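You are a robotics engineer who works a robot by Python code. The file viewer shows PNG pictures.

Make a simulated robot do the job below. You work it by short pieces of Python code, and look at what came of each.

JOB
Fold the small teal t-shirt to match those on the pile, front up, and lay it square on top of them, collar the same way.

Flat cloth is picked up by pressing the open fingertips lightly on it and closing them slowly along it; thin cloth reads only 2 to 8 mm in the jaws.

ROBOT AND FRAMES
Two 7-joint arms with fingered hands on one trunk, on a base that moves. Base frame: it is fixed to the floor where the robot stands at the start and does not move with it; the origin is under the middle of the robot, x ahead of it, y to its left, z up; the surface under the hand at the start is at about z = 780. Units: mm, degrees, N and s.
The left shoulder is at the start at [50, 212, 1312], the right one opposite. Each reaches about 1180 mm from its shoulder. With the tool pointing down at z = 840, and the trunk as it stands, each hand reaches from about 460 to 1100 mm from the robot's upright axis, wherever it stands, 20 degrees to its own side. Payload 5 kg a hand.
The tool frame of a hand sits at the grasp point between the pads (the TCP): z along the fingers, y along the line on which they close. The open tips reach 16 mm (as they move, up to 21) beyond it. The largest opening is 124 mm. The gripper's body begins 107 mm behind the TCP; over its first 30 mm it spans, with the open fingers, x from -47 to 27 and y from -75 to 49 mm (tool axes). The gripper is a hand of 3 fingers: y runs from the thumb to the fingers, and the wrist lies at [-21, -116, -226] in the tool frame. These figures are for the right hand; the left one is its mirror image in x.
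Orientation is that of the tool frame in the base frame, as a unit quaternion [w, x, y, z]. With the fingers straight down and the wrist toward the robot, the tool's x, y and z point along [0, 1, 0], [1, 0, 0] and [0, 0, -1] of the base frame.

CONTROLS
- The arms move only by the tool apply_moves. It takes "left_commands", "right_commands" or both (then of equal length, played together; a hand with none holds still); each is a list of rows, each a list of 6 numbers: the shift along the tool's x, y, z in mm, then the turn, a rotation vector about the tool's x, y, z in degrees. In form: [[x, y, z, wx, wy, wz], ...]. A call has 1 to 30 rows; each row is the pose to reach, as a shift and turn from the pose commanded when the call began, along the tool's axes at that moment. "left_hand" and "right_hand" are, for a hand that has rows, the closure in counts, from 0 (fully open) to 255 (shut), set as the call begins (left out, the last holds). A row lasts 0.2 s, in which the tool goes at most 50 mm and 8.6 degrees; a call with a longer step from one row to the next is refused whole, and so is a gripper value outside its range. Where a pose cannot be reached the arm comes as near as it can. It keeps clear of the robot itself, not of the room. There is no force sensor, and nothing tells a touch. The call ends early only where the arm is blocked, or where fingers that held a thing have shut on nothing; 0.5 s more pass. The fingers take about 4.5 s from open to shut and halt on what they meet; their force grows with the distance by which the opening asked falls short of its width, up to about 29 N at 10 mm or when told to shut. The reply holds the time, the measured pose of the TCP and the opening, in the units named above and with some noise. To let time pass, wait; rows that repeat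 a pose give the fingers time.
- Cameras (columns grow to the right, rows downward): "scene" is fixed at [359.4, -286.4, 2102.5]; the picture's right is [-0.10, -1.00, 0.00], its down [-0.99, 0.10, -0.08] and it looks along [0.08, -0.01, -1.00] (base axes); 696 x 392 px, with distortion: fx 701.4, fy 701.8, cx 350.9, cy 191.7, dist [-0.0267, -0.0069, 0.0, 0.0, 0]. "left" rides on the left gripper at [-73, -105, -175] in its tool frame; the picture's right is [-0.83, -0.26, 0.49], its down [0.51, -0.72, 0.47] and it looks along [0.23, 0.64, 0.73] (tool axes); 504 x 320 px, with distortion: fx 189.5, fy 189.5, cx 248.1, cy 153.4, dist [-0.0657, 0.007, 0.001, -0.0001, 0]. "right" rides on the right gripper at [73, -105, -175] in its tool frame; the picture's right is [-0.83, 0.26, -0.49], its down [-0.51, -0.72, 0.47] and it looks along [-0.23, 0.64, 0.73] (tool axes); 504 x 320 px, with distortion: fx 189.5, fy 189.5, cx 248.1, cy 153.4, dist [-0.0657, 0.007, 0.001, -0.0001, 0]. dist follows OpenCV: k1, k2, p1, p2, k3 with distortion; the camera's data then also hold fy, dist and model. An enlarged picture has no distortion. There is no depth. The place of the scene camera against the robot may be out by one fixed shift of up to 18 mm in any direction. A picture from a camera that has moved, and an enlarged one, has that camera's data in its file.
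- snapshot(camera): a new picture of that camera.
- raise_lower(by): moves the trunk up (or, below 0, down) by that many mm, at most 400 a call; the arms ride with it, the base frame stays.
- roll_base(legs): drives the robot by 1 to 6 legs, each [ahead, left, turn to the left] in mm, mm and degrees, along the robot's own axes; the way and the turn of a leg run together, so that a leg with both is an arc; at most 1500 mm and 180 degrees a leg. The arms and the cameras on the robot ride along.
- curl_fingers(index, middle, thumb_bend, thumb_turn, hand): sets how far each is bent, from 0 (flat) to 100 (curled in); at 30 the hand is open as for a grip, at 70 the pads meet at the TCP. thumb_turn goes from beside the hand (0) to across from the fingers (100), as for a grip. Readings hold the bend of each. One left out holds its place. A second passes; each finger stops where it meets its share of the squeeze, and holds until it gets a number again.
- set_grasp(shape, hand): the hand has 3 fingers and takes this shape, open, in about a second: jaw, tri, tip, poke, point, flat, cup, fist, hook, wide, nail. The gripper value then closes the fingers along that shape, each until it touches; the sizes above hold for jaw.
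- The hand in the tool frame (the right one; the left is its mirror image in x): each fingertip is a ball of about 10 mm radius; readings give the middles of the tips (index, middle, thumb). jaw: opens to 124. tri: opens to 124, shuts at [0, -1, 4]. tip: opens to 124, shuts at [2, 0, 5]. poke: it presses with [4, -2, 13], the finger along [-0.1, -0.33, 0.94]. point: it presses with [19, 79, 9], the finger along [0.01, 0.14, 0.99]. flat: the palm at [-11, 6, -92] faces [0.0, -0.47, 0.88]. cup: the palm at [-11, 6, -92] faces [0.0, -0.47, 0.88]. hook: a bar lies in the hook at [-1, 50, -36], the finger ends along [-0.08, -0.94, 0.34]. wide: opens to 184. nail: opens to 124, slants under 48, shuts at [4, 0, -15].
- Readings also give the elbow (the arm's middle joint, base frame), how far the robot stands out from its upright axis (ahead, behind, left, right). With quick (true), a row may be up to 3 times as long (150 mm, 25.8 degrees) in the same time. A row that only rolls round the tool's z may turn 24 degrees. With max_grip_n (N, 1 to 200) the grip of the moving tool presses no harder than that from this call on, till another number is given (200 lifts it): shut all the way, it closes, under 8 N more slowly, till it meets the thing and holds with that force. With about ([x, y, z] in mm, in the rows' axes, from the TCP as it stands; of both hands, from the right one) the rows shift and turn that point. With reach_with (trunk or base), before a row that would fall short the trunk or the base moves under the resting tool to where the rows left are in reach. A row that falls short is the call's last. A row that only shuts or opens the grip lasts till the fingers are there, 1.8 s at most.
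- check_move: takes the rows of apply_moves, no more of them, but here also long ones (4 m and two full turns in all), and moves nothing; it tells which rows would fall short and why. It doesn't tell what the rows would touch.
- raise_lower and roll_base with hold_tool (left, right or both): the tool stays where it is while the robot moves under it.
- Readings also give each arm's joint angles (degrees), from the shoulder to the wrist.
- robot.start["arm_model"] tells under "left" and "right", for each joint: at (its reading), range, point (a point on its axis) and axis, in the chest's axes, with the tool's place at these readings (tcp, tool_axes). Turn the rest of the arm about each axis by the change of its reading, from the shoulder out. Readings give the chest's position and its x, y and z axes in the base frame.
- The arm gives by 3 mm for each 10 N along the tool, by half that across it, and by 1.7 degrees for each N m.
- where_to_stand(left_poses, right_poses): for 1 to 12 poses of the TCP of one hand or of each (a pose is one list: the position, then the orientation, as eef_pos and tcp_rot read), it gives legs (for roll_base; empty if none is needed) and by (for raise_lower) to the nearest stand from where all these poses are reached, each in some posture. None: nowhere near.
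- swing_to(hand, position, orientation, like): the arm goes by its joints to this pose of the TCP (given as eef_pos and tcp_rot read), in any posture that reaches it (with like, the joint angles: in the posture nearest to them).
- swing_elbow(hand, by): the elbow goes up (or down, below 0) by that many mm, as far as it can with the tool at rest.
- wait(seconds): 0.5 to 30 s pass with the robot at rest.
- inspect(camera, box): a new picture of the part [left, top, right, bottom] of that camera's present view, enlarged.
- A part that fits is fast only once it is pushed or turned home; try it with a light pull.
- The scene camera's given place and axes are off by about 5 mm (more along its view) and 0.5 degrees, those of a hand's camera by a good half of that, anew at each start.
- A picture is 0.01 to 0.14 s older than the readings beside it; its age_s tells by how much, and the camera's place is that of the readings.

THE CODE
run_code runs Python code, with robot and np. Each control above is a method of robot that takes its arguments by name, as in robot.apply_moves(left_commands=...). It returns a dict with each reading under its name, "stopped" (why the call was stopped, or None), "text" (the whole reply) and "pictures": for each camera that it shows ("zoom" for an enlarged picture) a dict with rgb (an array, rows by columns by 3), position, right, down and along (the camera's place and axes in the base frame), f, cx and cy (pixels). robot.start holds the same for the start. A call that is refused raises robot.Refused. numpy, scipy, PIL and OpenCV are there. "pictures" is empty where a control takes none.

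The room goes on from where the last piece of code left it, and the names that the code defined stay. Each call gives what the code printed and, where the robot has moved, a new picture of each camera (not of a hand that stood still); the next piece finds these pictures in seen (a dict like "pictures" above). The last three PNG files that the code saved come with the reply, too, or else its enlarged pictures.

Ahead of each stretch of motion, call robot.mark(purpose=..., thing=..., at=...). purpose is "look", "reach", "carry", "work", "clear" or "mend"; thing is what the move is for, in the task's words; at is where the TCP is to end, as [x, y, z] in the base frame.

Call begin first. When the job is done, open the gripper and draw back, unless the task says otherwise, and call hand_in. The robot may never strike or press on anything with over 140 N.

Request:
begin()

```text
The code runs in /workdir/runs/start0.
time: 0.0
left_eef_pos: [691.2, 54.8, 1101.3]
left_tcp_rot: [0.001, 0.706, 0.708, 0.001]
left_opening: 123.5
left_shape: jaw
left_bend: [30.0, 30.0, 30.0, 97.0]
left_fingertips: [[-9.2, 70.8, 3.5], [16.2, 71.8, 4.8], [0.3, -71.4, 1.6]]
left_joint angles: [63.0, 13.3, -28.5, 117.1, 16.1, -115.3, 35.0]
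left_elbow: [395.1, 305.1, 992.0]
right_eef_pos: [591.4, -512.9, 1000.7]
right_tcp_rot: [0.0, 0.705, 0.709, -0.002]
right_opening: 123.8
right_shape: jaw
right_bend: [30.0, 30.0, 30.0, 97.0]
right_fingertips: [[8.8, 70.9, 3.8], [-16.2, 71.3, 4.4], [-0.3, -71.5, 1.2]]
right_joint angles: [2.6, 79.1, 13.4, 117.2, 62.1, -58.0, 28.5]
right_elbow: [59.1, -683.0, 1223.1]
trunk travel left (down, up): [-499.0, 64.0]
robot x, y, heading: [0.2, 0.8, 0.1]
stands out: [790.0, 260.0, 390.0, 770.0]
chest position: [30.8, 0.2, 1318.5]
chest axes: [[0.9416, 0.0, -0.3368], [0.0, 1.0, 0.0], [0.3368, 0.0, 0.9416]]
at 0 s; pictures: scene, right, left
```

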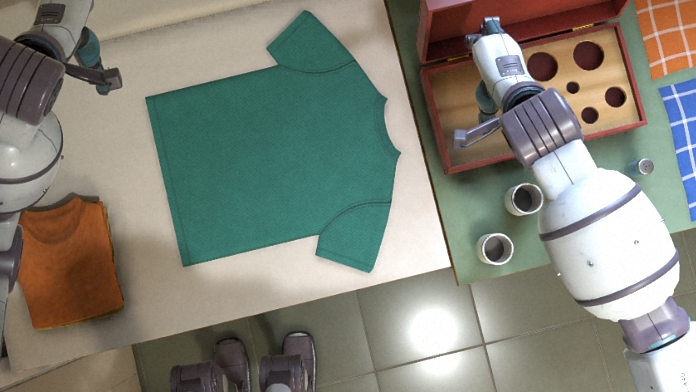

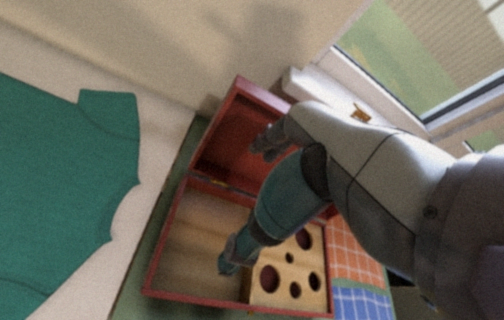

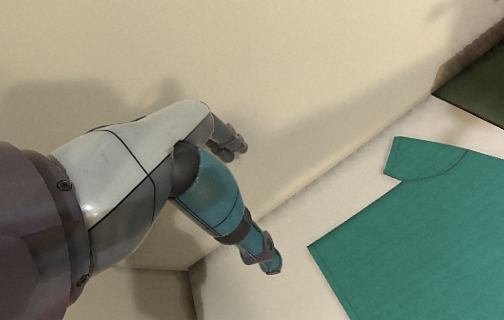

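```python
from PIL import Image
import cv2
print(robot.start.keys())
for k,v in robot.start['pictures'].items():
    print(k,{a:b for a,b in v.items() if a!='rgb'})
r=robot.inspect(camera='scene',box=[0,180,160,345])
z1=r['pictures']['zoom']; print({a:b for a,b in z1.items() if a!='rgb'}, z1['rgb'].shape)
r=robot.inspect(camera='scene',box=[125,0,435,290])
z2=r['pictures']['zoom']; print({a:b for a,b in z2.items() if a!='rgb'}, z2['rgb'].shape)
r=robot.inspect(camera='scene',box=[330,70,430,180])
z3=r['pictures']['zoom']
print(r['text'])
```

```text
dict_keys(['stopped', 'text', 'time', 'left_eef_pos', 'left_tcp_rot', 'left_opening', 'left_shape', 'left_bend', 'left_fingertips', 'left_joint angles', 'left_elbow', 'right_eef_pos', 'right_tcp_rot', 'right_opening', 'right_shape', 'right_bend', 'right_fingertips', 'right_joint angles', 'right_elbow', 'trunk travel left (down, up)', 'robot x, y, heading', 'stands out', 'chest position', 'chest axes', 'pictures', 'arm_model'])
scene {'position': array([ 359.4, -286.4, 2102.5]), 'right': array([-0.0979, -0.9952,  0.    ]), 'down': array([-0.9922,  0.0976, -0.0778]), 'along': array([ 0.0775, -0.0076, -0.997 ]), 'f': 701.4, 'cx': 350.9, 'cy': 191.7, 'fy': 701.8, 'dist': array([-0.0267, -0.0069,  0.    ,  0.    ,  0.    ]), 'model': 'radial', 'age_s': 0.113}
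right {'position': array([ 486.5, -439.6, 1175.3]), 'right': array([ 0.2692, -0.8265,  0.4944]), 'down': array([-0.7191, -0.514 , -0.4677]), 'along': array([ 0.6407, -0.2296, -0.7326]), 'f': 189.5, 'cx': 248.1, 'cy': 153.4, 'fy': 189.5, 'dist': array([-0.0657,  0.007 ,  0.001 , -0.0001,  0.    ]), 'model': 'radial', 'age_s': 0.129}
left {'position': array([ 585.5,  -19. , 1275.6]), 'right': array([-0.2577, -0.8313, -0.4925]), 'down': array([-0.7223,  0.5042, -0.4732]), 'along': array([ 0.6418,  0.2338, -0.7304]), 'f': 189.5, 'cx': 248.1, 'cy': 153.4, 'fy': 189.5, 'dist': array([-0.0657,  0.007 ,  0.001 , -0.0001,  0.    ]), 'model': 'radial', 'age_s': 0.109}
{'position': array([ 359.4, -286.4, 2102.5]), 'right': array([-0.0979, -0.9952,  0.    ]), 'down': array([-0.9922,  0.0976, -0.0778]), 'along': array([ 0.0775, -0.0076, -0.997 ]), 'f': 1642.1, 'cx': 849.0, 'cy': 27.5, 'age_s': 0.113} (390, 696, 3)
{'position': array([ 359.4, -286.4, 2102.5]), 'right': array([-0.0979, -0.9952,  0.    ]), 'down': array([-0.9922,  0.0976, -0.0778]), 'along': array([ 0.0775, -0.0076, -0.997 ]), 'f': 938.3, 'cx': 443.4, 'cy': 257.5, 'age_s': 0.113} (390, 696, 3)
3.54 times; it has an f, cx and cy of its own
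at 0 s; pictures: 002_zoom.png, 003_zoom.png, 004_zoom.png
```

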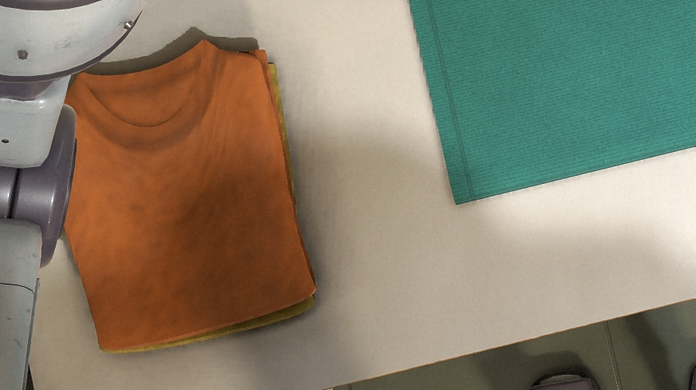

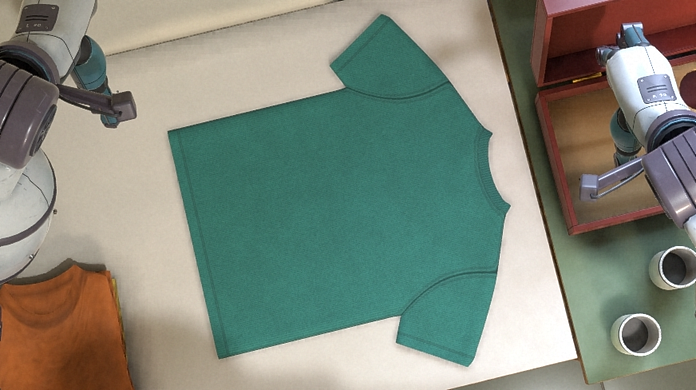

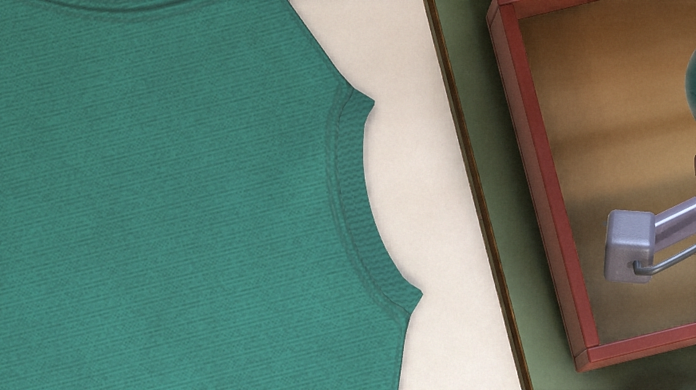

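```python
def ray(p,u,v):
    f=p['f']; fy=p.get('fy',f)
    if 'dist' in p and p['dist'] is not None:
        K=np.array([[f,0,p['cx']],[0,fy,p['cy']],[0,0,1.]])
        x,y=cv2.undistortPoints(np.array([[[u,v]]],float),K,np.array(p['dist'],float))[0,0]
    else:
        x=(u-p['cx'])/f; y=(v-p['cy'])/fy
    d=np.array(p['right'])*x+np.array(p['down'])*y+np.array(p['along'])
    return np.array(p['position'],float),d/np.linalg.norm(d)
def px(p,u,v,z=780):
    o,d=ray(p,u,v); return o+d*(z-o[2])/d[2]
def proj(p,P):
    P=np.asarray(P,float); sh=P.shape[:-1]; P=P.reshape(-1,3)-p['position']
    x=P@p['right']; y=P@p['down']; z=P@p['along']
    x=x/z; y=y/z
    bad=z<=0
    if 'dist' in p and p['dist'] is not None:
        k1,k2,p1,p2,k3=p['dist']; r2=x*x+y*y
        bad|=r2>4.5
        c=1+k1*r2+k2*r2**2+k3*r2**3
        x,y=x*c+2*p1*x*y+p2*(r2+2*x*x), y*c+p1*(r2+2*y*y)+2*p2*x*y
    uv=np.stack([x*p['f']+p['cx'],y*p.get('fy',p['f'])+p['cy']],-1)
    uv[bad]=-1000
    return uv.reshape(*sh,2)
def tri(obs):
    A=np.zeros((3,3));b=np.zeros(3)
    for p,u,v in obs:
        o,d=ray(p,u,v); M=np.eye(3)-np.outer(d,d); A+=M; b+=M@o
    X=np.linalg.solve(A,b)
    res=[np.linalg.norm(np.cross(X-ray(p,u,v)[0],ray(p,u,v)[1])) for p,u,v in obs]
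    return X,np.round(res,1)
def ortho(p,xr,yr,z=780,s=1.0,grid=50):
    xs=np.arange(xr[1],xr[0],-1/s); ys=np.arange(yr[1],yr[0],-1/s)
    X,Y=np.meshgrid(xs,ys,indexing='ij')
    uv=proj(p,np.stack([X,Y,np.full_like(X,z)],-1)).astype(np.float32)
    im=cv2.remap(np.ascontiguousarray(p['rgb']),uv[...,0],uv[...,1],cv2.INTER_CUBIC)
    if grid:
        ov=im.copy()
        for x in range(int(np.ceil(xr[0]/grid))*grid,int(xr[1]),grid):
            r_=int(round((xr[1]-x)*s)); cv2.line(ov,(0,r_),(im.shape[1],r_),(255,255,255),1); cv2.putText(im,str(x),(2,r_-2),0,0.4,(255,0,0),1);cv2.putText(ov,str(x),(2,r_-2),0,0.4,(255,0,0),1)
        for y in range(int(np.ceil(yr[0]/grid))*grid,int(yr[1]),grid):
            c_=int(round((yr[1]-y)*s)); cv2.line(ov,(c_,0),(c_,im.shape[0]),(255,255,255),1); cv2.putText(im,str(y),(c_+2,12),0,0.4,(255,0,0),1); cv2.putText(ov,str(y),(c_+2,12),0,0.4,(255,0,0),1)
        im=cv2.addWeighted(im,0.7,ov,0.3,0)
    return im
S0=robot.start['pictures']['scene']; L0=robot.start['pictures']['left']; R0=robot.start['pictures']['right']
Image.fromarray(ortho(S0,(100,850),(-650,400),780,1.1)).save('o1.png')
pts={'hemFar':(168,131),'hemNear':(220,358),'pitFar':(346,88),'slvFarLo':(330,64),'slvFarHi':(385,14),'shFar':(451,81),'neckFar':(492,133),'neckNear':(510,206),'shNear':(498,271),'slvNearHi':(470,366),'slvNearLo':(397,343),'pitNear':(401,315)}
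for k,(u,v) in pts.items(): print(k,px(z2,u,v).round(1))
for k,(u,v) in {'BL':(101,351),'BR':(316,293),'BRy':(314,306),'TR':(266,50),'neckR':(205,40),'neckL':(76,73),'L':(63,232)}.items(): print(k,px(z1,u,v,805).round(1))
Image.fromarray(cv2.resize(L0['rgb'],None,fx=2,fy=2,interpolation=cv2.INTER_CUBIC)).save('l.png')
Image.fromarray(cv2.resize(R0['rgb'],None,fx=2,fy=2,interpolation=cv2.INTER_CUBIC)).save('r.png')
print(robot.start['arm_model'])
```

```text
hemFar [681.1  77.4 780. ]
hemNear [352.2  29.1 780. ]
pitFar [ 718.5 -181.4  780. ]
slvFarLo [ 755.7 -161.6  780. ]
slvFarHi [ 821.2 -247.1  780. ]
shFar [ 713.9 -332.2  780. ]
neckFar [ 632.9 -383.   780. ]
neckNear [ 525.9 -397.8  780. ]
shNear [ 435.6 -371.3  780. ]
slvNearHi [ 306.8 -318.6  780. ]
slvNearLo [ 348.8 -219.9  780. ]
pitNear [ 387.3 -229.2  780. ]
BL [265.4 309.5 805. ]
BR [293.7 139.3 805. ]
BRy [283.8 141.6 805. ]
TR [487.7 164.8 805. ]
neckR [500.3 212.3 805. ]
neckL [484.2 315.6 805. ]
L [360.4 333.4 805. ]
{'left': {'at': [63.0, 13.26, -28.45, 117.09, 16.1, -115.3, 35.0], 'range': [[-66.0, 170.0], [-23.0, 147.0], [-147.0, 147.0], [2.0, 144.0], [-164.0, 164.0], [-115.0, 115.0], [-172.0, 172.0]], 'point': [[20.0, 127.9, 0.0], [20.0, 211.7, 0.0], [144.5, 244.7, -63.4], [452.7, 304.8, -185.0], [495.2, 231.5, -66.4], [509.4, 76.1, 190.2], [555.5, 76.2, 160.1]], 'axis': [[0.0, -1.0, 0.0], [0.454, 0.0, 0.891], [-0.8673, -0.2294, 0.4418], [-0.0365, -0.8558, -0.5161], [-0.0472, 0.5173, -0.8545], [-0.312, -0.8203, -0.4794], [-0.8377, -0.0005, 0.5461]], 'slides': [False, False, False, False, False, False, False], 'tcp': [695.1, 54.8, 17.6], 'tool_axes': [[-0.0015, 1.0, -0.0014], [0.9403, 0.0019, 0.3404], [0.3404, -0.0008, -0.9403]]}, 'right': {'at': [2.6, 79.09, 13.43, 117.24, 62.07, -58.0, 28.53], 'range':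 [[-66.0, 170.0], [-23.0, 147.0], [-147.0, 147.0], [2.0, 144.0], [-164.0, 164.0], [-115.0, 115.0], [-172.0, 172.0]], 'point': [[20.0, -128.0, 0.0], [20.0, -211.7, 0.0], [21.2, -352.7, -27.1], [58.6, -683.1, -80.7], [194.9, -657.2, -35.8], [450.4, -533.9, 62.8], [496.3, -533.9, 32.5]], 'axis': [[0.0, -1.0, 0.0], [-0.999, 0.0, -0.0454], [0.0086, -0.9819, -0.189], [-0.2754, -0.1841, 0.9435], [0.8508, 0.4104, 0.3284], [0.2665, -0.8753, 0.4035], [0.8349, 0.0005, -0.5503]], 'slides': [False, False, False, False, False, False, False], 'tcp': [635.1, -512.7, -110.9], 'tool_axes': [[-0.0041, 1.0, -0.0053], [0.942, 0.0057, 0.3356], [0.3356, -0.0036, -0.942]]}}
at 0 s; pictures: o1.png, l.png, r.png
```

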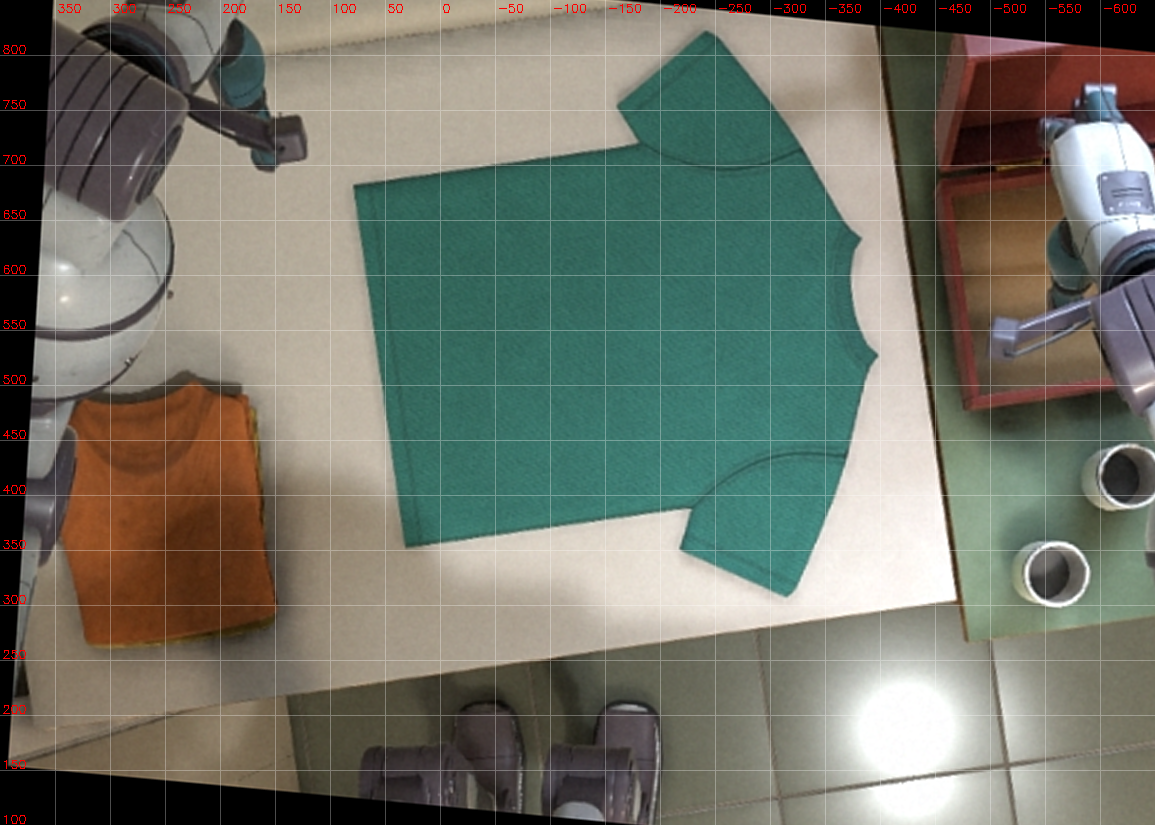

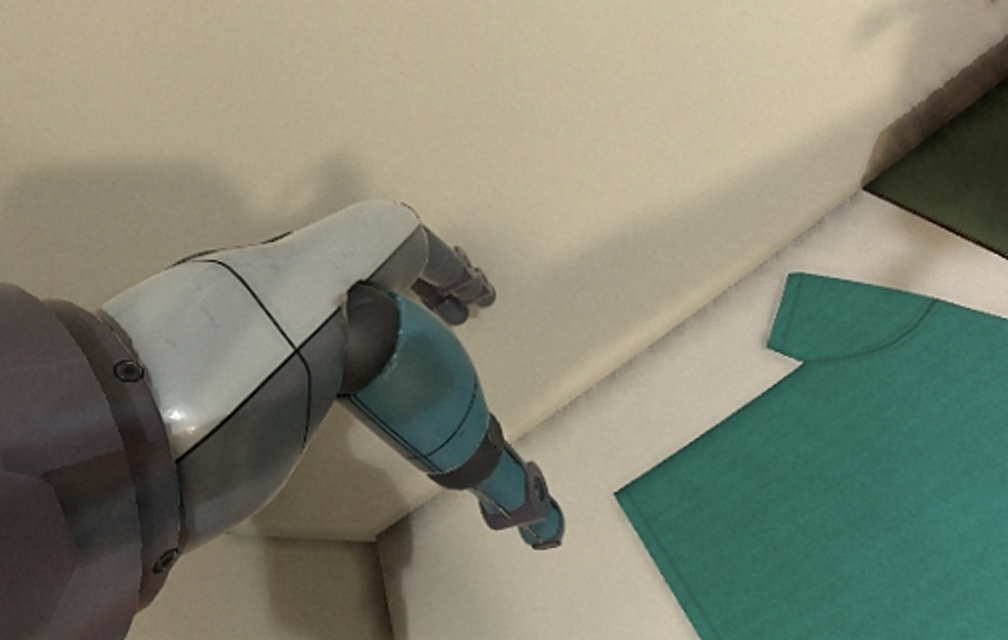

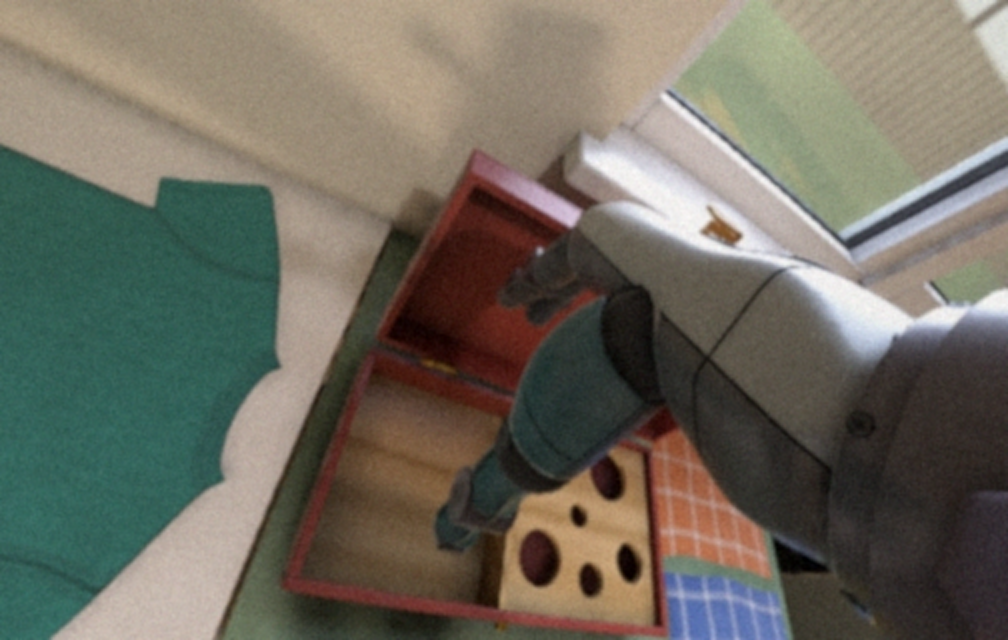

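```python
zl=robot.inspect(camera='left',box=[290,110,504,270])['pictures']['zoom']
zr=robot.inspect(camera='right',box=[0,70,200,320])['pictures']['zoom']
zp=robot.inspect(camera='scene',box=[10,185,140,340])['pictures']['zoom']
Lp={'hemFar':(615/2,494/2),'pitFar':(803/2,361/2),'slvFarLo':(767/2,346/2),'slvFarHi':(790/2,273/2),'shFar':(937/2,298/2)}
Rp={'pitFar':(155/2,207/2),'slvFarLo':(161/2,178/2),'slvFarHi':(270/2,187/2),'shFar':(279/2,279/2),'neckFar':(280/2,367/2),'neckNear':(224/2,481/2),'shNear':(99/2,591/2)}
for k in pts:
    print(k,'S',px(z2,*pts[k]).round(0), 'L',px(L0,*Lp[k]).round(0) if k in Lp else None,'R',px(R0,*Rp[k]).round(0) if k in Rp else None)
    if k in Lp and k in Rp: print('   LR',tri([(L0,*Lp[k]),(R0,*Rp[k])]))
```

```text
hemFar S [681.  77. 780.] L [671.  79. 780.] R None
hemNear S [352.  29. 780.] L None R None
pitFar S [ 718. -181.  780.] L [ 714. -180.  780.] R [ 702. -180.  780.]
   LR (array([ 709.19695316, -178.72211243,  777.48309583]), array([5.5, 5.5]))
slvFarLo S [ 756. -162.  780.] L [ 747. -161.  780.] R [ 736. -157.  780.]
   LR (array([ 741.19723604, -158.27381139,  781.40810797]), array([5.7, 5.7]))
slvFarHi S [ 821. -247.  780.] L [ 815. -241.  780.] R [ 804. -240.  780.]
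   LR (array([ 810.49402832, -239.1264594 ,  778.59815043]), array([4.6, 4.6]))
shFar S [ 714. -332.  780.] L [ 708. -329.  780.] R [ 702. -322.  780.]
   LR (array([ 703.2394119 , -323.9861291 ,  784.39439344]), array([3.7, 3.7]))
neckFar S [ 633. -383.  780.] L None R [ 619. -379.  780.]
neckNear S [ 526. -398.  780.] L None R [ 514. -396.  780.]
shNear S [ 436. -371.  780.] L None R [ 423. -368.  780.]
slvNearHi S [ 307. -319.  780.] L None R None
slvNearLo S [ 349. -220.  780.] L None R None
pitNear S [ 387. -229.  780.] L None R None
at 0 s; pictures: 005_zoom.png, 006_zoom.png, 007_zoom.png
```

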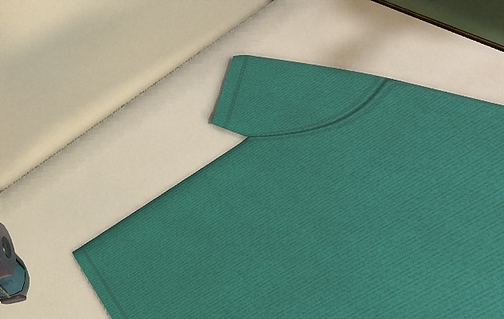

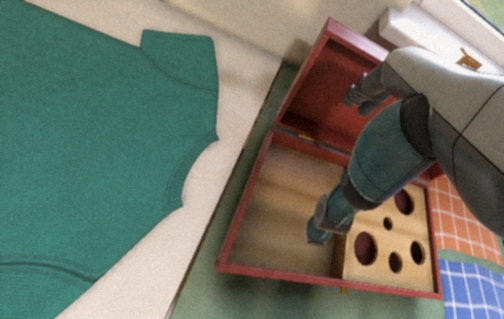

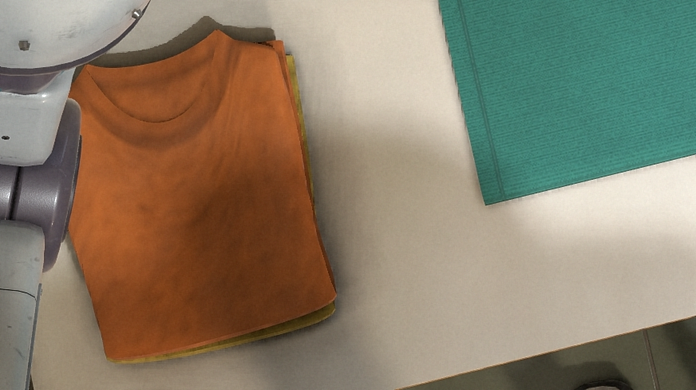

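```python
from scipy.spatial.transform import Rotation as Rot, Slerp
OFF=np.array([-10.,3.,0])
W={k:px(z2,*pts[k])+OFF for k in pts}
O=(W['hemFar']+W['hemNear'])/2; N=(W['neckFar']+W['neckNear'])/2
U=(N-O)/np.linalg.norm(N-O); V=np.array([-U[1],U[0],0]); TH=np.degrees(np.arctan2(V[1],V[0]))
print(O,U,V,TH)
def uv(P): P=np.asarray(P,float); return np.array([(P-O)@U,(P-O)@V])
def P_(u,v,z): p=O+u*U+v*V; p=p.copy(); p[2]=z; return p
for k in W: print(k,uv(W[k]).round(0))
R_DOWN=Rot.from_matrix(np.array([[0,1,0],[1,0,0],[0,0,-1.]]).T)
def ori(yaw=0,pitch=0,roll=0):
    # yaw about base z relative to the shirt's V axis; pitch>0: fingers point ahead (along tool y); roll about tool y
    return Rot.from_euler('z',TH+yaw,degrees=True)*R_DOWN*Rot.from_euler('x',-pitch,degrees=True)*Rot.from_euler('y',roll,degrees=True)
def q(R): x,y,z,w=R.as_quat(); return [float(w),float(x),float(y),float(z)]
def fromq(a): return Rot.from_quat([a[1],a[2],a[3],a[0]])
def pose(p,R): return [float(a) for a in p]+q(R)
print(ori(0,30).apply([0,0,1]))
Lps=[pose(P_(20,140,797),ori()),pose(P_(20,30,810),ori(0,30)),pose(P_(20,-140,797),ori()),pose(P_(20,-30,810),ori(0,-20))]
Rps=[pose(P_(333,215,797),ori()),pose(P_(333,-45,810),ori(0,30)),pose(P_(333,-215,797),ori()),pose(P_(333,45,810),ori(0,-20))]
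r=robot.where_to_stand(left_poses=Lps,right_poses=Rps); print(r['text'])
r=robot.where_to_stand(left_poses=Lps[:2],right_poses=Rps[:2]); print(r['text'])
def rel(p0,R0_,p,R):
    return [float(a) for a in list(R0_.inv().apply(np.asarray(p)-p0))+list((R0_.inv()*R).as_rotvec(degrees=True))]
st=robot.start
CMD={h:(np.array(st[h+'_eef_pos']),fromq(st[h+'_tcp_rot'])) for h in ('left','right')}
r=robot.check_move(left_commands=[rel(*CMD['left'],a[:3],fromq(a[3:])) for a in Lps],right_commands=[rel(*CMD['right'],a[:3],fromq(a[3:])) for a in Rps]); print(r['text']); print(r.keys())
```

```text
[506.6768303   56.20584414 780.        ] [ 0.14008581 -0.99013937  0.        ] [0.99013937 0.14008581 0.        ] 8.05281155645703
hemFar [ -1. 166.]
hemNear [   1. -166.]
pitFar [261. 167.]
slvFarLo [246. 207.]
slvFarHi [340. 259.]
shFar [409. 141.]
neckFar [448.  54.]
neckNear [448. -54.]
shNear [ 409. -140.]
slvNearHi [ 339. -260.]
slvNearLo [ 247. -205.]
pitNear [ 261. -168.]
[ 0.49506968  0.0700429  -0.8660254 ]
legs: []
by: 0.0
legs: []
by: 0.0
every row is in reach
left fingertips at the last pose, as now bent (base frame): [[546.0, 32.0, 782.0], [542.0, 57.0, 781.0], [412.0, 23.0, 832.0]]
right fingertips at the last pose, as now bent (base frame): [[662.0, -249.0, 782.0], [666.0, -274.0, 780.0], [530.0, -277.0, 832.0]]
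dict_keys(['stopped', 'text', 'every row is in reach', 'left fingertips at the last pose, as now bent (base frame)', 'right fingertips at the last pose, as now bent (base frame)', 'pictures'])
at 0 s; pictures: scene
```

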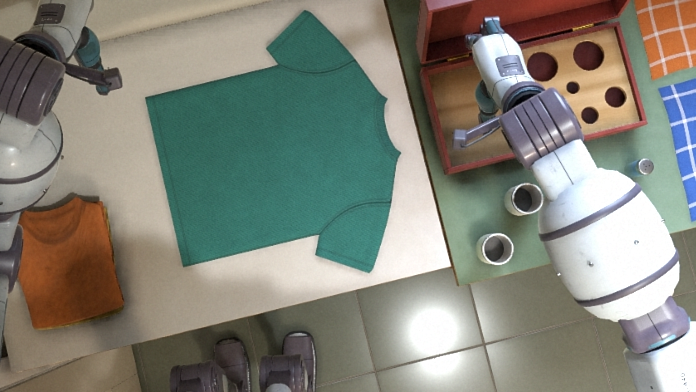

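```python
za=robot.inspect(camera='scene',box=[50,185,160,255])['pictures']['zoom']
zb=robot.inspect(camera='scene',box=[20,270,136,340])['pictures']['zoom']
im=ortho(zp,(240,530),(110,370),815,3.0,grid=20)
Image.fromarray(im).save('o1.png')
Image.fromarray(cv2.resize(za['rgb'],None,fx=1.6,fy=1.6,interpolation=cv2.INTER_CUBIC)).save('a.png')
Image.fromarray(cv2.resize(zb['rgb'],None,fx=1.6,fy=1.6,interpolation=cv2.INTER_CUBIC)).save('b.png')
```

```text
at 0 s; pictures: o1.png, a.png, b.png
```

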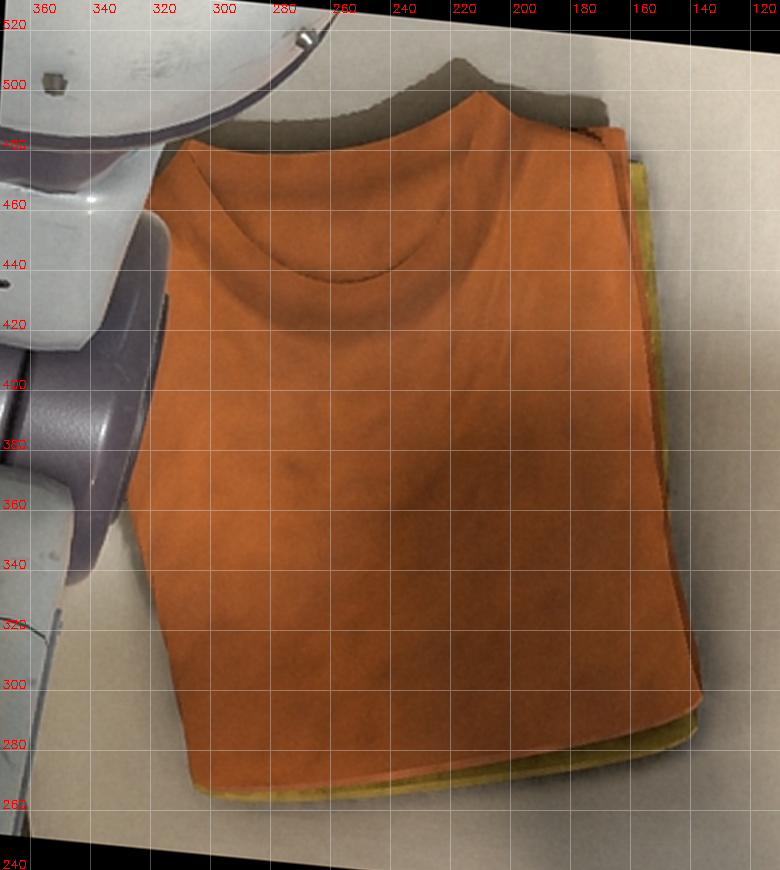

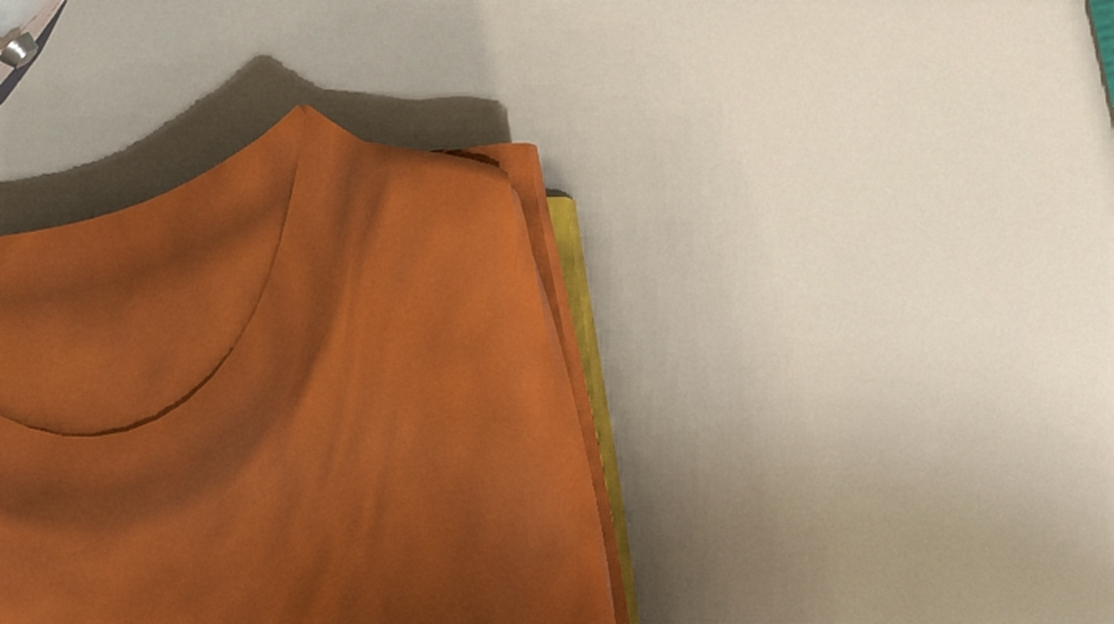

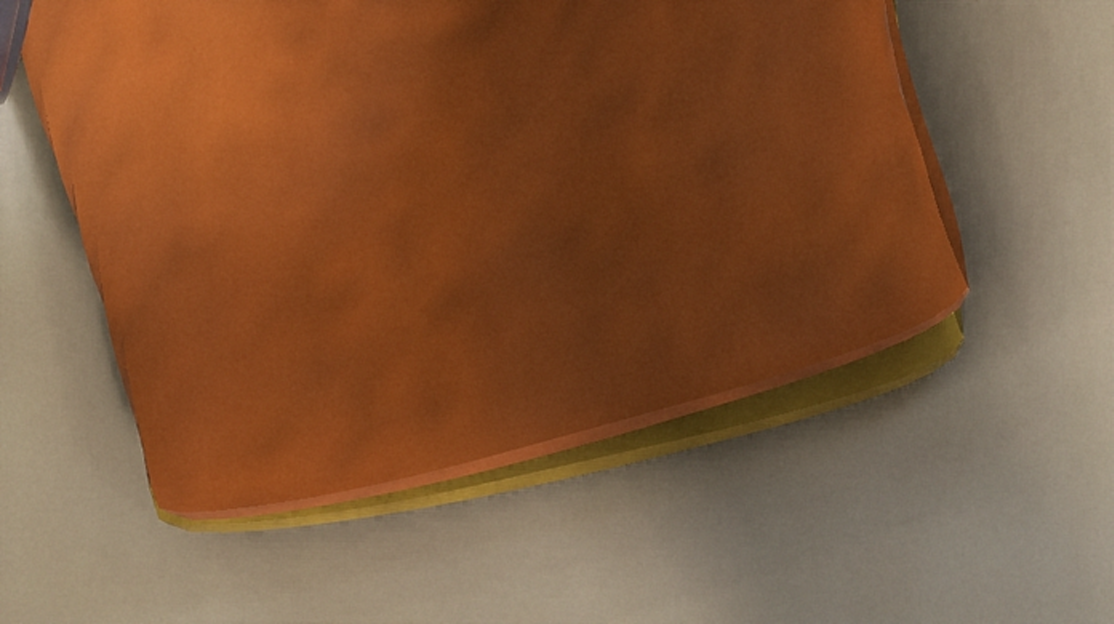

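```python
from scipy.interpolate import CubicSpline, PchipInterpolator
from scipy.spatial.transform import RotationSpline
LAST=robot.start
def ease(n,kind='both'):
    t=np.arange(1,n+1)/n
    if kind=='both': return 0.25*t+0.75*(3*t**2-2*t**3)
    if kind=='out': return 0.3*t+0.7*np.sin(t*np.pi/2)
    if kind=='in': return 0.3*t+0.7*(1-np.cos(t*np.pi/2))
    return t
def bez(ps,s):
    ps=[np.asarray(p,float) for p in ps]
    while len(ps)>1: ps=[a*(1-s)+b*s for a,b in zip(ps[:-1],ps[1:])]
    return ps[0]
def path(h,ctrl,R,n,kind='both',start=None):
    p0,R0_=start or CMD[h]; sl=Slerp([0,1],Rot.concatenate([R0_,R]))
    return [(bez([p0]+list(ctrl),s),sl(min(s,1))) for s in ease(n,kind)]
def rows(h,pl): return [rel(*CMD[h],p,R) for p,R in pl]
def steps(h,pl):
    a=[CMD[h]]+list(pl)
    return round(max(np.linalg.norm(x[0]-y[0]) for x,y in zip(a,a[1:])),1), round(max(np.degrees((x[1].inv()*y[1]).magnitude()) for x,y in zip(a,a[1:])),1)
def tips(r,h):
    return np.array(r[h+'_eef_pos'])+fromq(r[h+'_tcp_rot']).apply(np.array(r[h+'_fingertips']))
def rep(r,hs=('left','right')):
    print('t',r['time'],'stopped',r['stopped'])
    for h in hs:
        p=np.array(r[h+'_eef_pos']); R=fromq(r[h+'_tcp_rot'])
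        print(h,'pos',p,'uv',uv(p).round(1),'err',(p-CMD[h][0]).round(1),'rot err',(R*CMD[h][1].inv()).as_rotvec(degrees=True).round(1),'open',r[h+'_opening'],'bend',r[h+'_bend'])
        print('   tips tool',r[h+'_fingertips'],'uvz',[list(uv(t).round(1))+[round(t[2],1)] for t in tips(r,h)] .__repr__().replace('np.float64','').replace('(','').replace(')',''))
        print('   joints',r[h+'_joint angles'],'elbow',r[h+'_elbow'])
def go(left=None,right=None,lh=None,rh=None,show=True,**kw):
    global LAST
    a={}
    if left: a['left_commands']=rows('left',left)
    if right: a['right_commands']=rows('right',right)
    if lh is not None: a['left_hand']=int(lh)
    if rh is not None: a['right_hand']=int(rh)
    r=robot.apply_moves(**a,**kw); LAST=r
    if left: CMD['left']=left[-1]
    if right: CMD['right']=right[-1]
    if show: rep(r,[h for h,x in (('left',left),('right',right)) if x])
    if r['stopped']: print('!!!',r['text'])
    return r
def chk(left=None,right=None):
    a={}
    if left: a['left_commands']=rows('left',left); print('L steps',steps('left',left))
    if right: a['right_commands']=rows('right',right); print('R steps',steps('right',right))
    print(robot.check_move(**a)['text'].split('\nleft fingertips')[0].split('\nright fingertips')[0])
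print('lean test',ori(-90,0,50).apply([0,0,-1]), ori(-90,0,0).apply([0,1,0]))
Lpre=path('left',[P_(30,140,930),P_(32,153,835)],ori(-90),17)
Rpre=path('right',[np.array([600,-330,990]),P_(338,200,910),P_(340,213,835)],ori(20),17)
chk(Lpre,Rpre)
RL=Rot.from_rotvec(U*np.radians(-55))
print(RL.apply([0,0,1]))
chk(Lpre+[(P_(35,153,797),ori(-90)),(P_(45,87,850),Rot.from_rotvec(U*np.radians(-25))*ori(-90)),(P_(45,40,805),RL*ori(-90))],
    Rpre+[(P_(340,213,797),ori(20)),(P_(340,87,890),ori(10,15)),(P_(340,-25,810),ori(0,30))])
# wall
for u_,v_ in [(520/2,438/2),(700/2,313/2),(850/2,198/2)]: print('wall foot',uv(px(L0,u_,v_)).round(0))
```

```text
lean test [-0.75849076 -0.10731195  0.64278761] [ 0.14008581 -0.99013937  0.        ]
L steps (np.float64(22.7), np.float64(6.6))
R steps (np.float64(33.6), np.float64(2.2))
every row is in reach
[0.81107469 0.11475158 0.57357644]
L steps (np.float64(85.2), np.float64(30.0))
R steps (np.float64(156.6), np.float64(18.0))
every row is in reach
wall foot [-76. 292.]
wall foot [223. 291.]
wall foot [467. 296.]
at 0 s; pictures: scene
```

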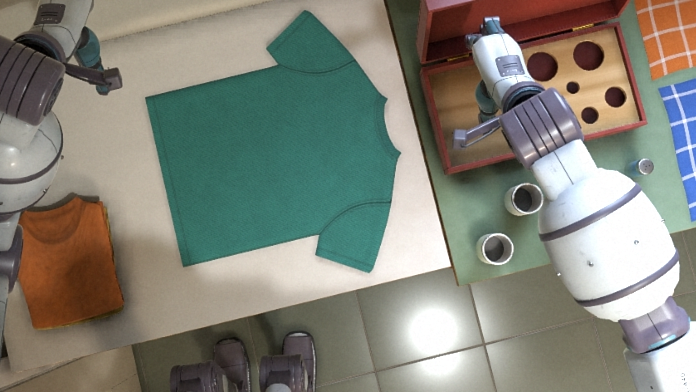

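```python
Lpre=path('left',[P_(30,140,930),P_(32,152,832)],ori(-90),18)
Rpre=path('right',[np.array([600,-330,990]),P_(336,185,910),P_(338,205,832)],ori(20),18)
robot.mark(purpose='reach',thing='teal t-shirt: far hem corner and far sleeve',at=[float(a) for a in Rpre[-1][0]])
r=go(Lpre,Rpre,lh=180,rh=180)
print(r['text'])
```

```text
t 1.9 stopped stopped in row 7 (left hand): the arm was blocked; the commanded pose is now the measured one
left pos [ 673.9   49.8 1029.8] uv [ 29.8 164.7] err [ 12.2   4.  197.8] rot err [-0.2 -0.3 63.6] open 41.8 bend [59.0, 58.0, 55.0, 100.0]
   tips tool [[-8.0, 26.0, 5.7], [15.1, 27.2, 3.6], [-0.1, -31.8, 3.0]] uvz [[48.5, 184.4, 1024.2], [28.4, 195.8, 1026.4], [15.7, 136.2, 1026.6]]
   joints [55.2, 17.8, -27.8, 118.1, 25.7, -102.2, 22.0] elbow [343.0, 342.0, 954.9]
right pos [ 612.7 -404.1  983.6] uv [470.6  40.5] err [-144.3 -154.4  151.6] rot err [ -0.    0.  -21.7] open 41.8 bend [59.0, 58.0, 55.0, 100.0]
   tips tool [[7.9, 27.4, 5.5], [-14.6, 29.8, 3.5], [0.1, -32.3, 3.1]] uvz [[463.5, 68.1, 978.1], [486.1, 69.8, 980.1], [469.5, 8.2, 980.5]]
   joints [32.4, 69.7, -14.6, 121.1, 54.4, -66.7, 30.5] elbow [121.8, -656.8, 1149.1]
!!! time: 1.9
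left_eef_pos: [673.9, 49.8, 1029.8]
left_tcp_rot: [0.002, 0.811, 0.585, 0.002]
left_opening: 41.8
left_shape: jaw
left_bend: [59.0, 58.0, 55.0, 100.0]
left_fingertips: [[-8.0, 26.0, 5.7], [15.1, 27.2, 3.6], [-0.1, -31.8, 3.0]]
left_joint angles: [55.2, 17.8, -27.8, 118.1, 25.7, -102.2, 22.0]
left_elbow: [343.0, 342.0, 954.9]
right_eef_pos: [612.7, -404.1, 983.6]
right_tcp_rot: [0.0, 0.667, 0.745, 0.0]
right_opening: 41.8
right_shape: jaw
right_bend: [59.0, 58.0, 55.0, 100.0]
right_fingertips: [[7.9, 27.4, 5.5], [-14.6, 29.8, 3.5], [0.1, -32.3, 3.1]]
right_joint angles: [32.4, 69.7, -14.6, 121.1, 54.4, -66.7, 30.5]
right_elbow: [121.8, -656.8, 1149.1]
left joints allow a turn about the tool's z of: [220.0, -30.0]
right joints allow a turn about the tool's z of: [130.0, -200.0]
trunk travel left (down, up): [-499.0, 65.0]
robot x, y, heading: [-0.0, 0.8, 0.1]
stands out: [760.0, 260.0, 430.0, 750.0]
chest position: [28.7, -0.5, 1318.3]
chest axes: [[0.9418, 0.0003, -0.336], [-0.0002, 1.0, 0.0005], [0.336, -0.0005, 0.9418]]
stopped in row 7 (left hand): the arm was blocked; the commanded pose is now the measured one
time: 1.9
left_eef_pos: [673.9, 49.8, 1029.8]
left_tcp_rot: [0.002, 0.811, 0.585, 0.002]
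left_opening: 41.8
left_shape: jaw
left_bend: [59.0, 58.0, 55.0, 100.0]
left_fingertips: [[-8.0, 26.0, 5.7], [15.1, 27.2, 3.6], [-0.1, -31.8, 3.0]]
left_joint angles: [55.2, 17.8, -27.8, 118.1, 25.7, -102.2, 22.0]
left_elbow: [343.0, 342.0, 954.9]
right_eef_pos: [612.7, -404.1, 983.6]
right_tcp_rot: [0.0, 0.667, 0.745, 0.0]
right_opening: 41.8
right_shape: jaw
right_bend: [59.0, 58.0, 55.0, 100.0]
right_fingertips: [[7.9, 27.4, 5.5], [-14.6, 29.8, 3.5], [0.1, -32.3, 3.1]]
right_joint angles: [32.4, 69.7, -14.6, 121.1, 54.4, -66.7, 30.5]
right_elbow: [121.8, -656.8, 1149.1]
left joints allow a turn about the tool's z of: [220.0, -30.0]
right joints allow a turn about the tool's z of: [130.0, -200.0]
trunk travel left (down, up): [-499.0, 65.0]
robot x, y, heading: [-0.0, 0.8, 0.1]
stands out: [760.0, 260.0, 430.0, 750.0]
chest position: [28.7, -0.5, 1318.3]
chest axes: [[0.9418, 0.0003, -0.336], [-0.0002, 1.0, 0.0005], [0.336, -0.0005, 0.9418]]
stopped in row 7 (left hand): the arm was blocked; the commanded pose is now the measured one
at 2 s; pictures: scene, right, left
```

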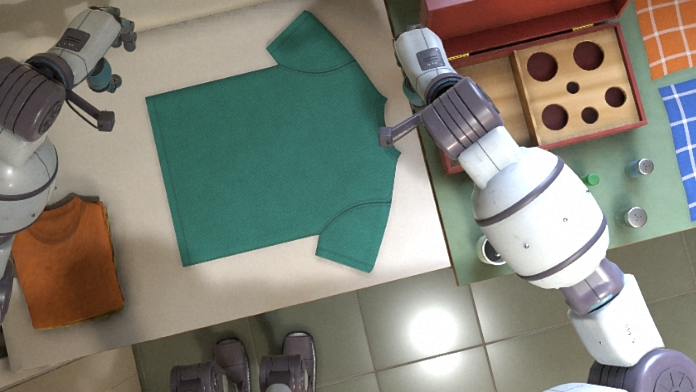

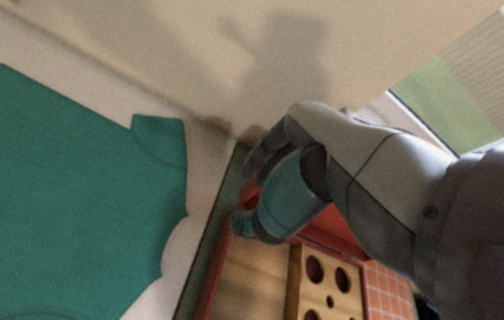

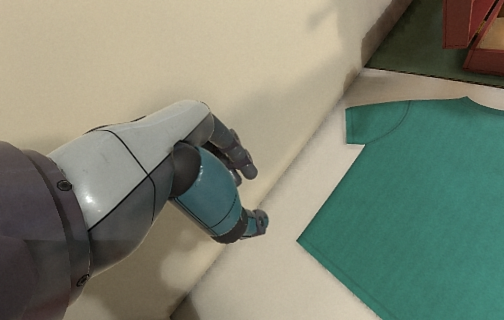

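```python
def sync(r,hs=('left','right')):
    for h in hs: CMD[h]=(np.array(r[h+'_eef_pos']),fromq(r[h+'_tcp_rot']))
sync(r)
S1=seen['scene']; L1=seen['left']
print('corner of walls at table level', uv(px(L0,378/2,540/2)).round(0), px(L0,378/2,540/2).round(0))
for a in [(385/2,635/2),(410/2,520/2),(230/2,535/2)]: print(a,uv(px(L0,*a)).round(0))
print('elbow uv',uv(r['left_elbow']), 'start', uv(robot.start['left_elbow']))
print('elbow px',proj(S1,r['left_elbow']))
zz=robot.inspect(camera='scene',box=[0,150,200,392])['pictures']['zoom']
Image.fromarray(cv2.resize(zz['rgb'],None,fx=1.6,fy=1.6,interpolation=cv2.INTER_CUBIC)).save('a.png')
Image.fromarray(ortho(L0,(450,950),(50,600),780,1.5)).save('b.png')
Image.fromarray(cv2.resize(L1['rgb'],None,fx=2,fy=2,interpolation=cv2.INTER_CUBIC)).save('l.png')
```

```text
corner of walls at table level [-355.  283.] [737. 447. 780.]
(192.5, 317.5) [-373.  163.]
(205.0, 260.0) [-289.  282.]
(115.0, 267.5) [-740.  465.]
elbow uv [-305.90484552 -122.02716824] start [-262.07023233  -75.61007348]
elbow px [-29.94607454 293.65064483]
at 2 s; pictures: a.png, b.png, l.png
```

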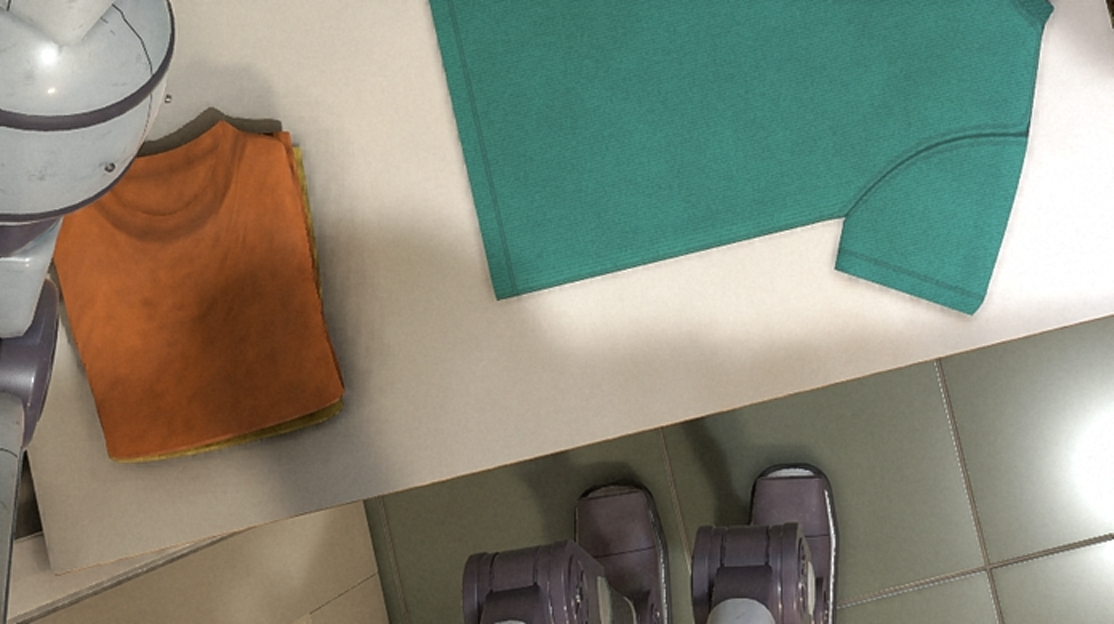

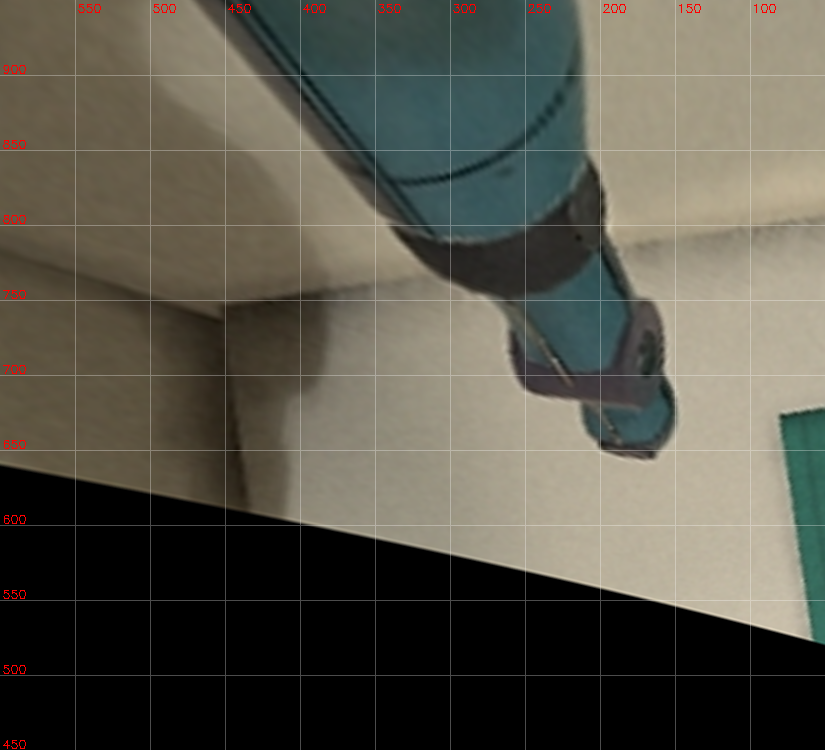

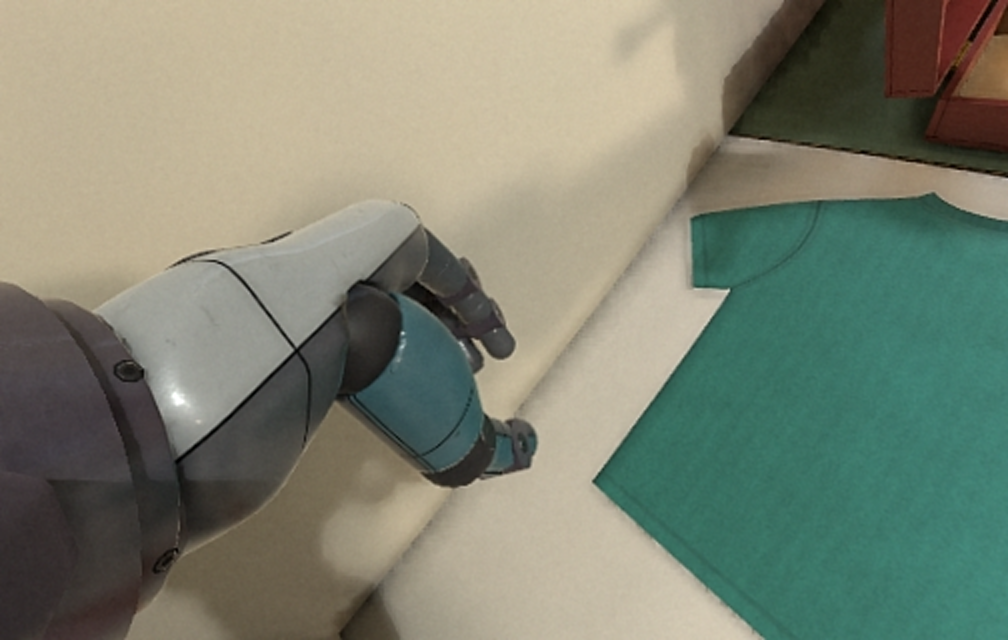

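```python
AM=robot.start['arm_model']
def fk(h,qd,chest):
    m=AM[h]; R=np.eye(3); t=np.zeros(3); P=[];A=[]
    for i in range(7):
        p=np.array(m['point'][i]); a=np.array(m['axis'][i]); a/=np.linalg.norm(a)
        P.append(R@p+t); A.append(R@a)
        Ri=Rot.from_rotvec(a*np.radians(qd[i]-m['at'][i])).as_matrix()
        t=R@(p-Ri@p)+t; R=R@Ri
    tcp=R@np.array(m['tcp'])+t; Rt=R@np.array(m['tool_axes']).T
    c,C=chest
    return C@tcp+c, Rot.from_matrix(C@Rt), np.array(P)@C.T+c, np.array(A)@C.T
def chest_of(r): return np.array(r['chest position']), Rot.from_matrix(np.array(r['chest axes']).T).as_matrix()
def ik(h,q0,p,R,chest,it=25):
    qd=np.array(q0,float); rg=np.array(AM[h]['range'])
    for _ in range(it):
        t,Rt,P,A=fk(h,qd,chest)
        e=np.r_[(p-t)/300,(R*Rt.inv()).as_rotvec()]
        if np.linalg.norm(e)<1e-3: break
        J=np.r_[np.cross(A,t-P).T/300,A.T]
        free=np.ones(7,bool)
        for k in range(3):
            Jf=J*free
            dq=np.degrees(Jf.T@np.linalg.solve(Jf@Jf.T+1e-4*np.eye(6),e))
            bad=((qd+dq<rg[:,0])|(qd+dq>rg[:,1]))&free&((qd<=rg[:,0]+0.5)|(qd>=rg[:,1]-0.5))
            if not bad.any(): break
            free&=~bad
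        qd=np.clip(qd+dq*min(1,10/max(1e-9,abs(dq).max())),rg[:,0],rg[:,1])
    return qd,np.linalg.norm(e)
def sim(h,q0,pl,chests,every=3,pr=True):
    qd=np.array(q0,float); out=[]
    for i,(p,R) in enumerate(pl):
        ch=chests[i] if isinstance(chests,list) else chests
        qd,e=ik(h,qd,p,R,ch); t,Rt,P,A=fk(h,qd,ch); out.append((qd,P))
        if pr and (i%every==every-1 or i==len(pl)-1): print(h,i+1,qd.round(0),'elbow uvz',uv(P[3]).round(0),P[3][2].round(0),'wrist',uv(P[5]).round(0),P[5][2].round(0),'e%.3f'%e)
    return qd,out
ch0=chest_of(robot.start)
print(fk('left',r['left_joint angles'],chest_of(r))[0], fk('right',r['right_joint angles'],chest_of(r))[0])
sim('left',robot.start['left_joint angles'],Lpre[:9],ch0,1); print(r['left_joint angles'])
sim('right',robot.start['right_joint angles'],Rpre[:9],ch0,2); print(r['right_joint angles'])
```

```text
[ 673.94828655   50.42451316 1028.89067666] [ 612.71680073 -403.64923564  983.51562306]
left 1 [  62.   14.  -28.  117.   17. -114.   34.] elbow uvz [-266.  -80.] 988.0 wrist [-13.  69.] 1319.0 e0.000
left 2 [  61.   14.  -28.  118.   18. -112.   32.] elbow uvz [-273.  -87.] 981.0 wrist [-18.  69.] 1308.0 e0.001
left 3 [  59.   15.  -28.  118.   20. -110.   30.] elbow uvz [-282.  -97.] 973.0 wrist [-25.  69.] 1294.0 e0.000
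left 4 [  58.   16.  -28.  118.   22. -107.   27.] elbow uvz [-293. -108.] 965.0 wrist [-32.  69.] 1277.0 e0.000
left 5 [  56.   18.  -28.  118.   25. -103.   23.] elbow uvz [-305. -119.] 957.0 wrist [-40.  71.] 1258.0 e0.000
left 6 [ 54.  19. -28. 118.  28. -99.  19.] elbow uvz [-317. -131.] 950.0 wrist [-49.  74.] 1237.0 e0.000
left 7 [ 52.  20. -28. 117.  32. -95.  14.] elbow uvz [-330. -142.] 945.0 wrist [-57.  79.] 1216.0 e0.000
left 8 [ 51.  22. -28. 116.  35. -92.   8.] elbow uvz [-341. -151.] 942.0 wrist [-65.  85.] 1195.0 e0.000
left 9 [ 50.  23. -29. 114.  39. -88.   2.] elbow uvz [-351. -159.] 940.0 wrist [-72.  93.] 1174.0 e0.000
[55.2, 17.8, -27.8, 118.1, 25.7, -102.2, 22.0]
right 2 [  8.  83.   4. 119.  62. -55.  33.] elbow uvz [ 676. -532.] 1254.0 wrist [ 556. -106.] 1224.0 e0.001
right 4 [ 27.  76. -11. 121.  58. -62.  32.] elbow uvz [ 667. -506.] 1198.0 wrist [516. -90.] 1217.0 e0.000
right 6 [ 36.  67. -18. 121.  53. -68.  29.] elbow uvz [ 646. -464.] 1133.0 wrist [473. -62.] 1203.0 e0.000
right 8 [ 43.  59. -24. 118.  50. -71.  26.] elbow uvz [ 618. -416.] 1086.0 wrist [436. -24.] 1181.0 e0.000
right 9 [ 45.  55. -27. 115.  48. -71.  23.] elbow uvz [ 603. -395.] 1068.0 wrist [422.  -3.] 1167.0 e0.000
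[32.4, 69.7, -14.6, 121.1, 54.4, -66.7, 30.5]
at 2 s; pictures: none, as the robot has not moved
```

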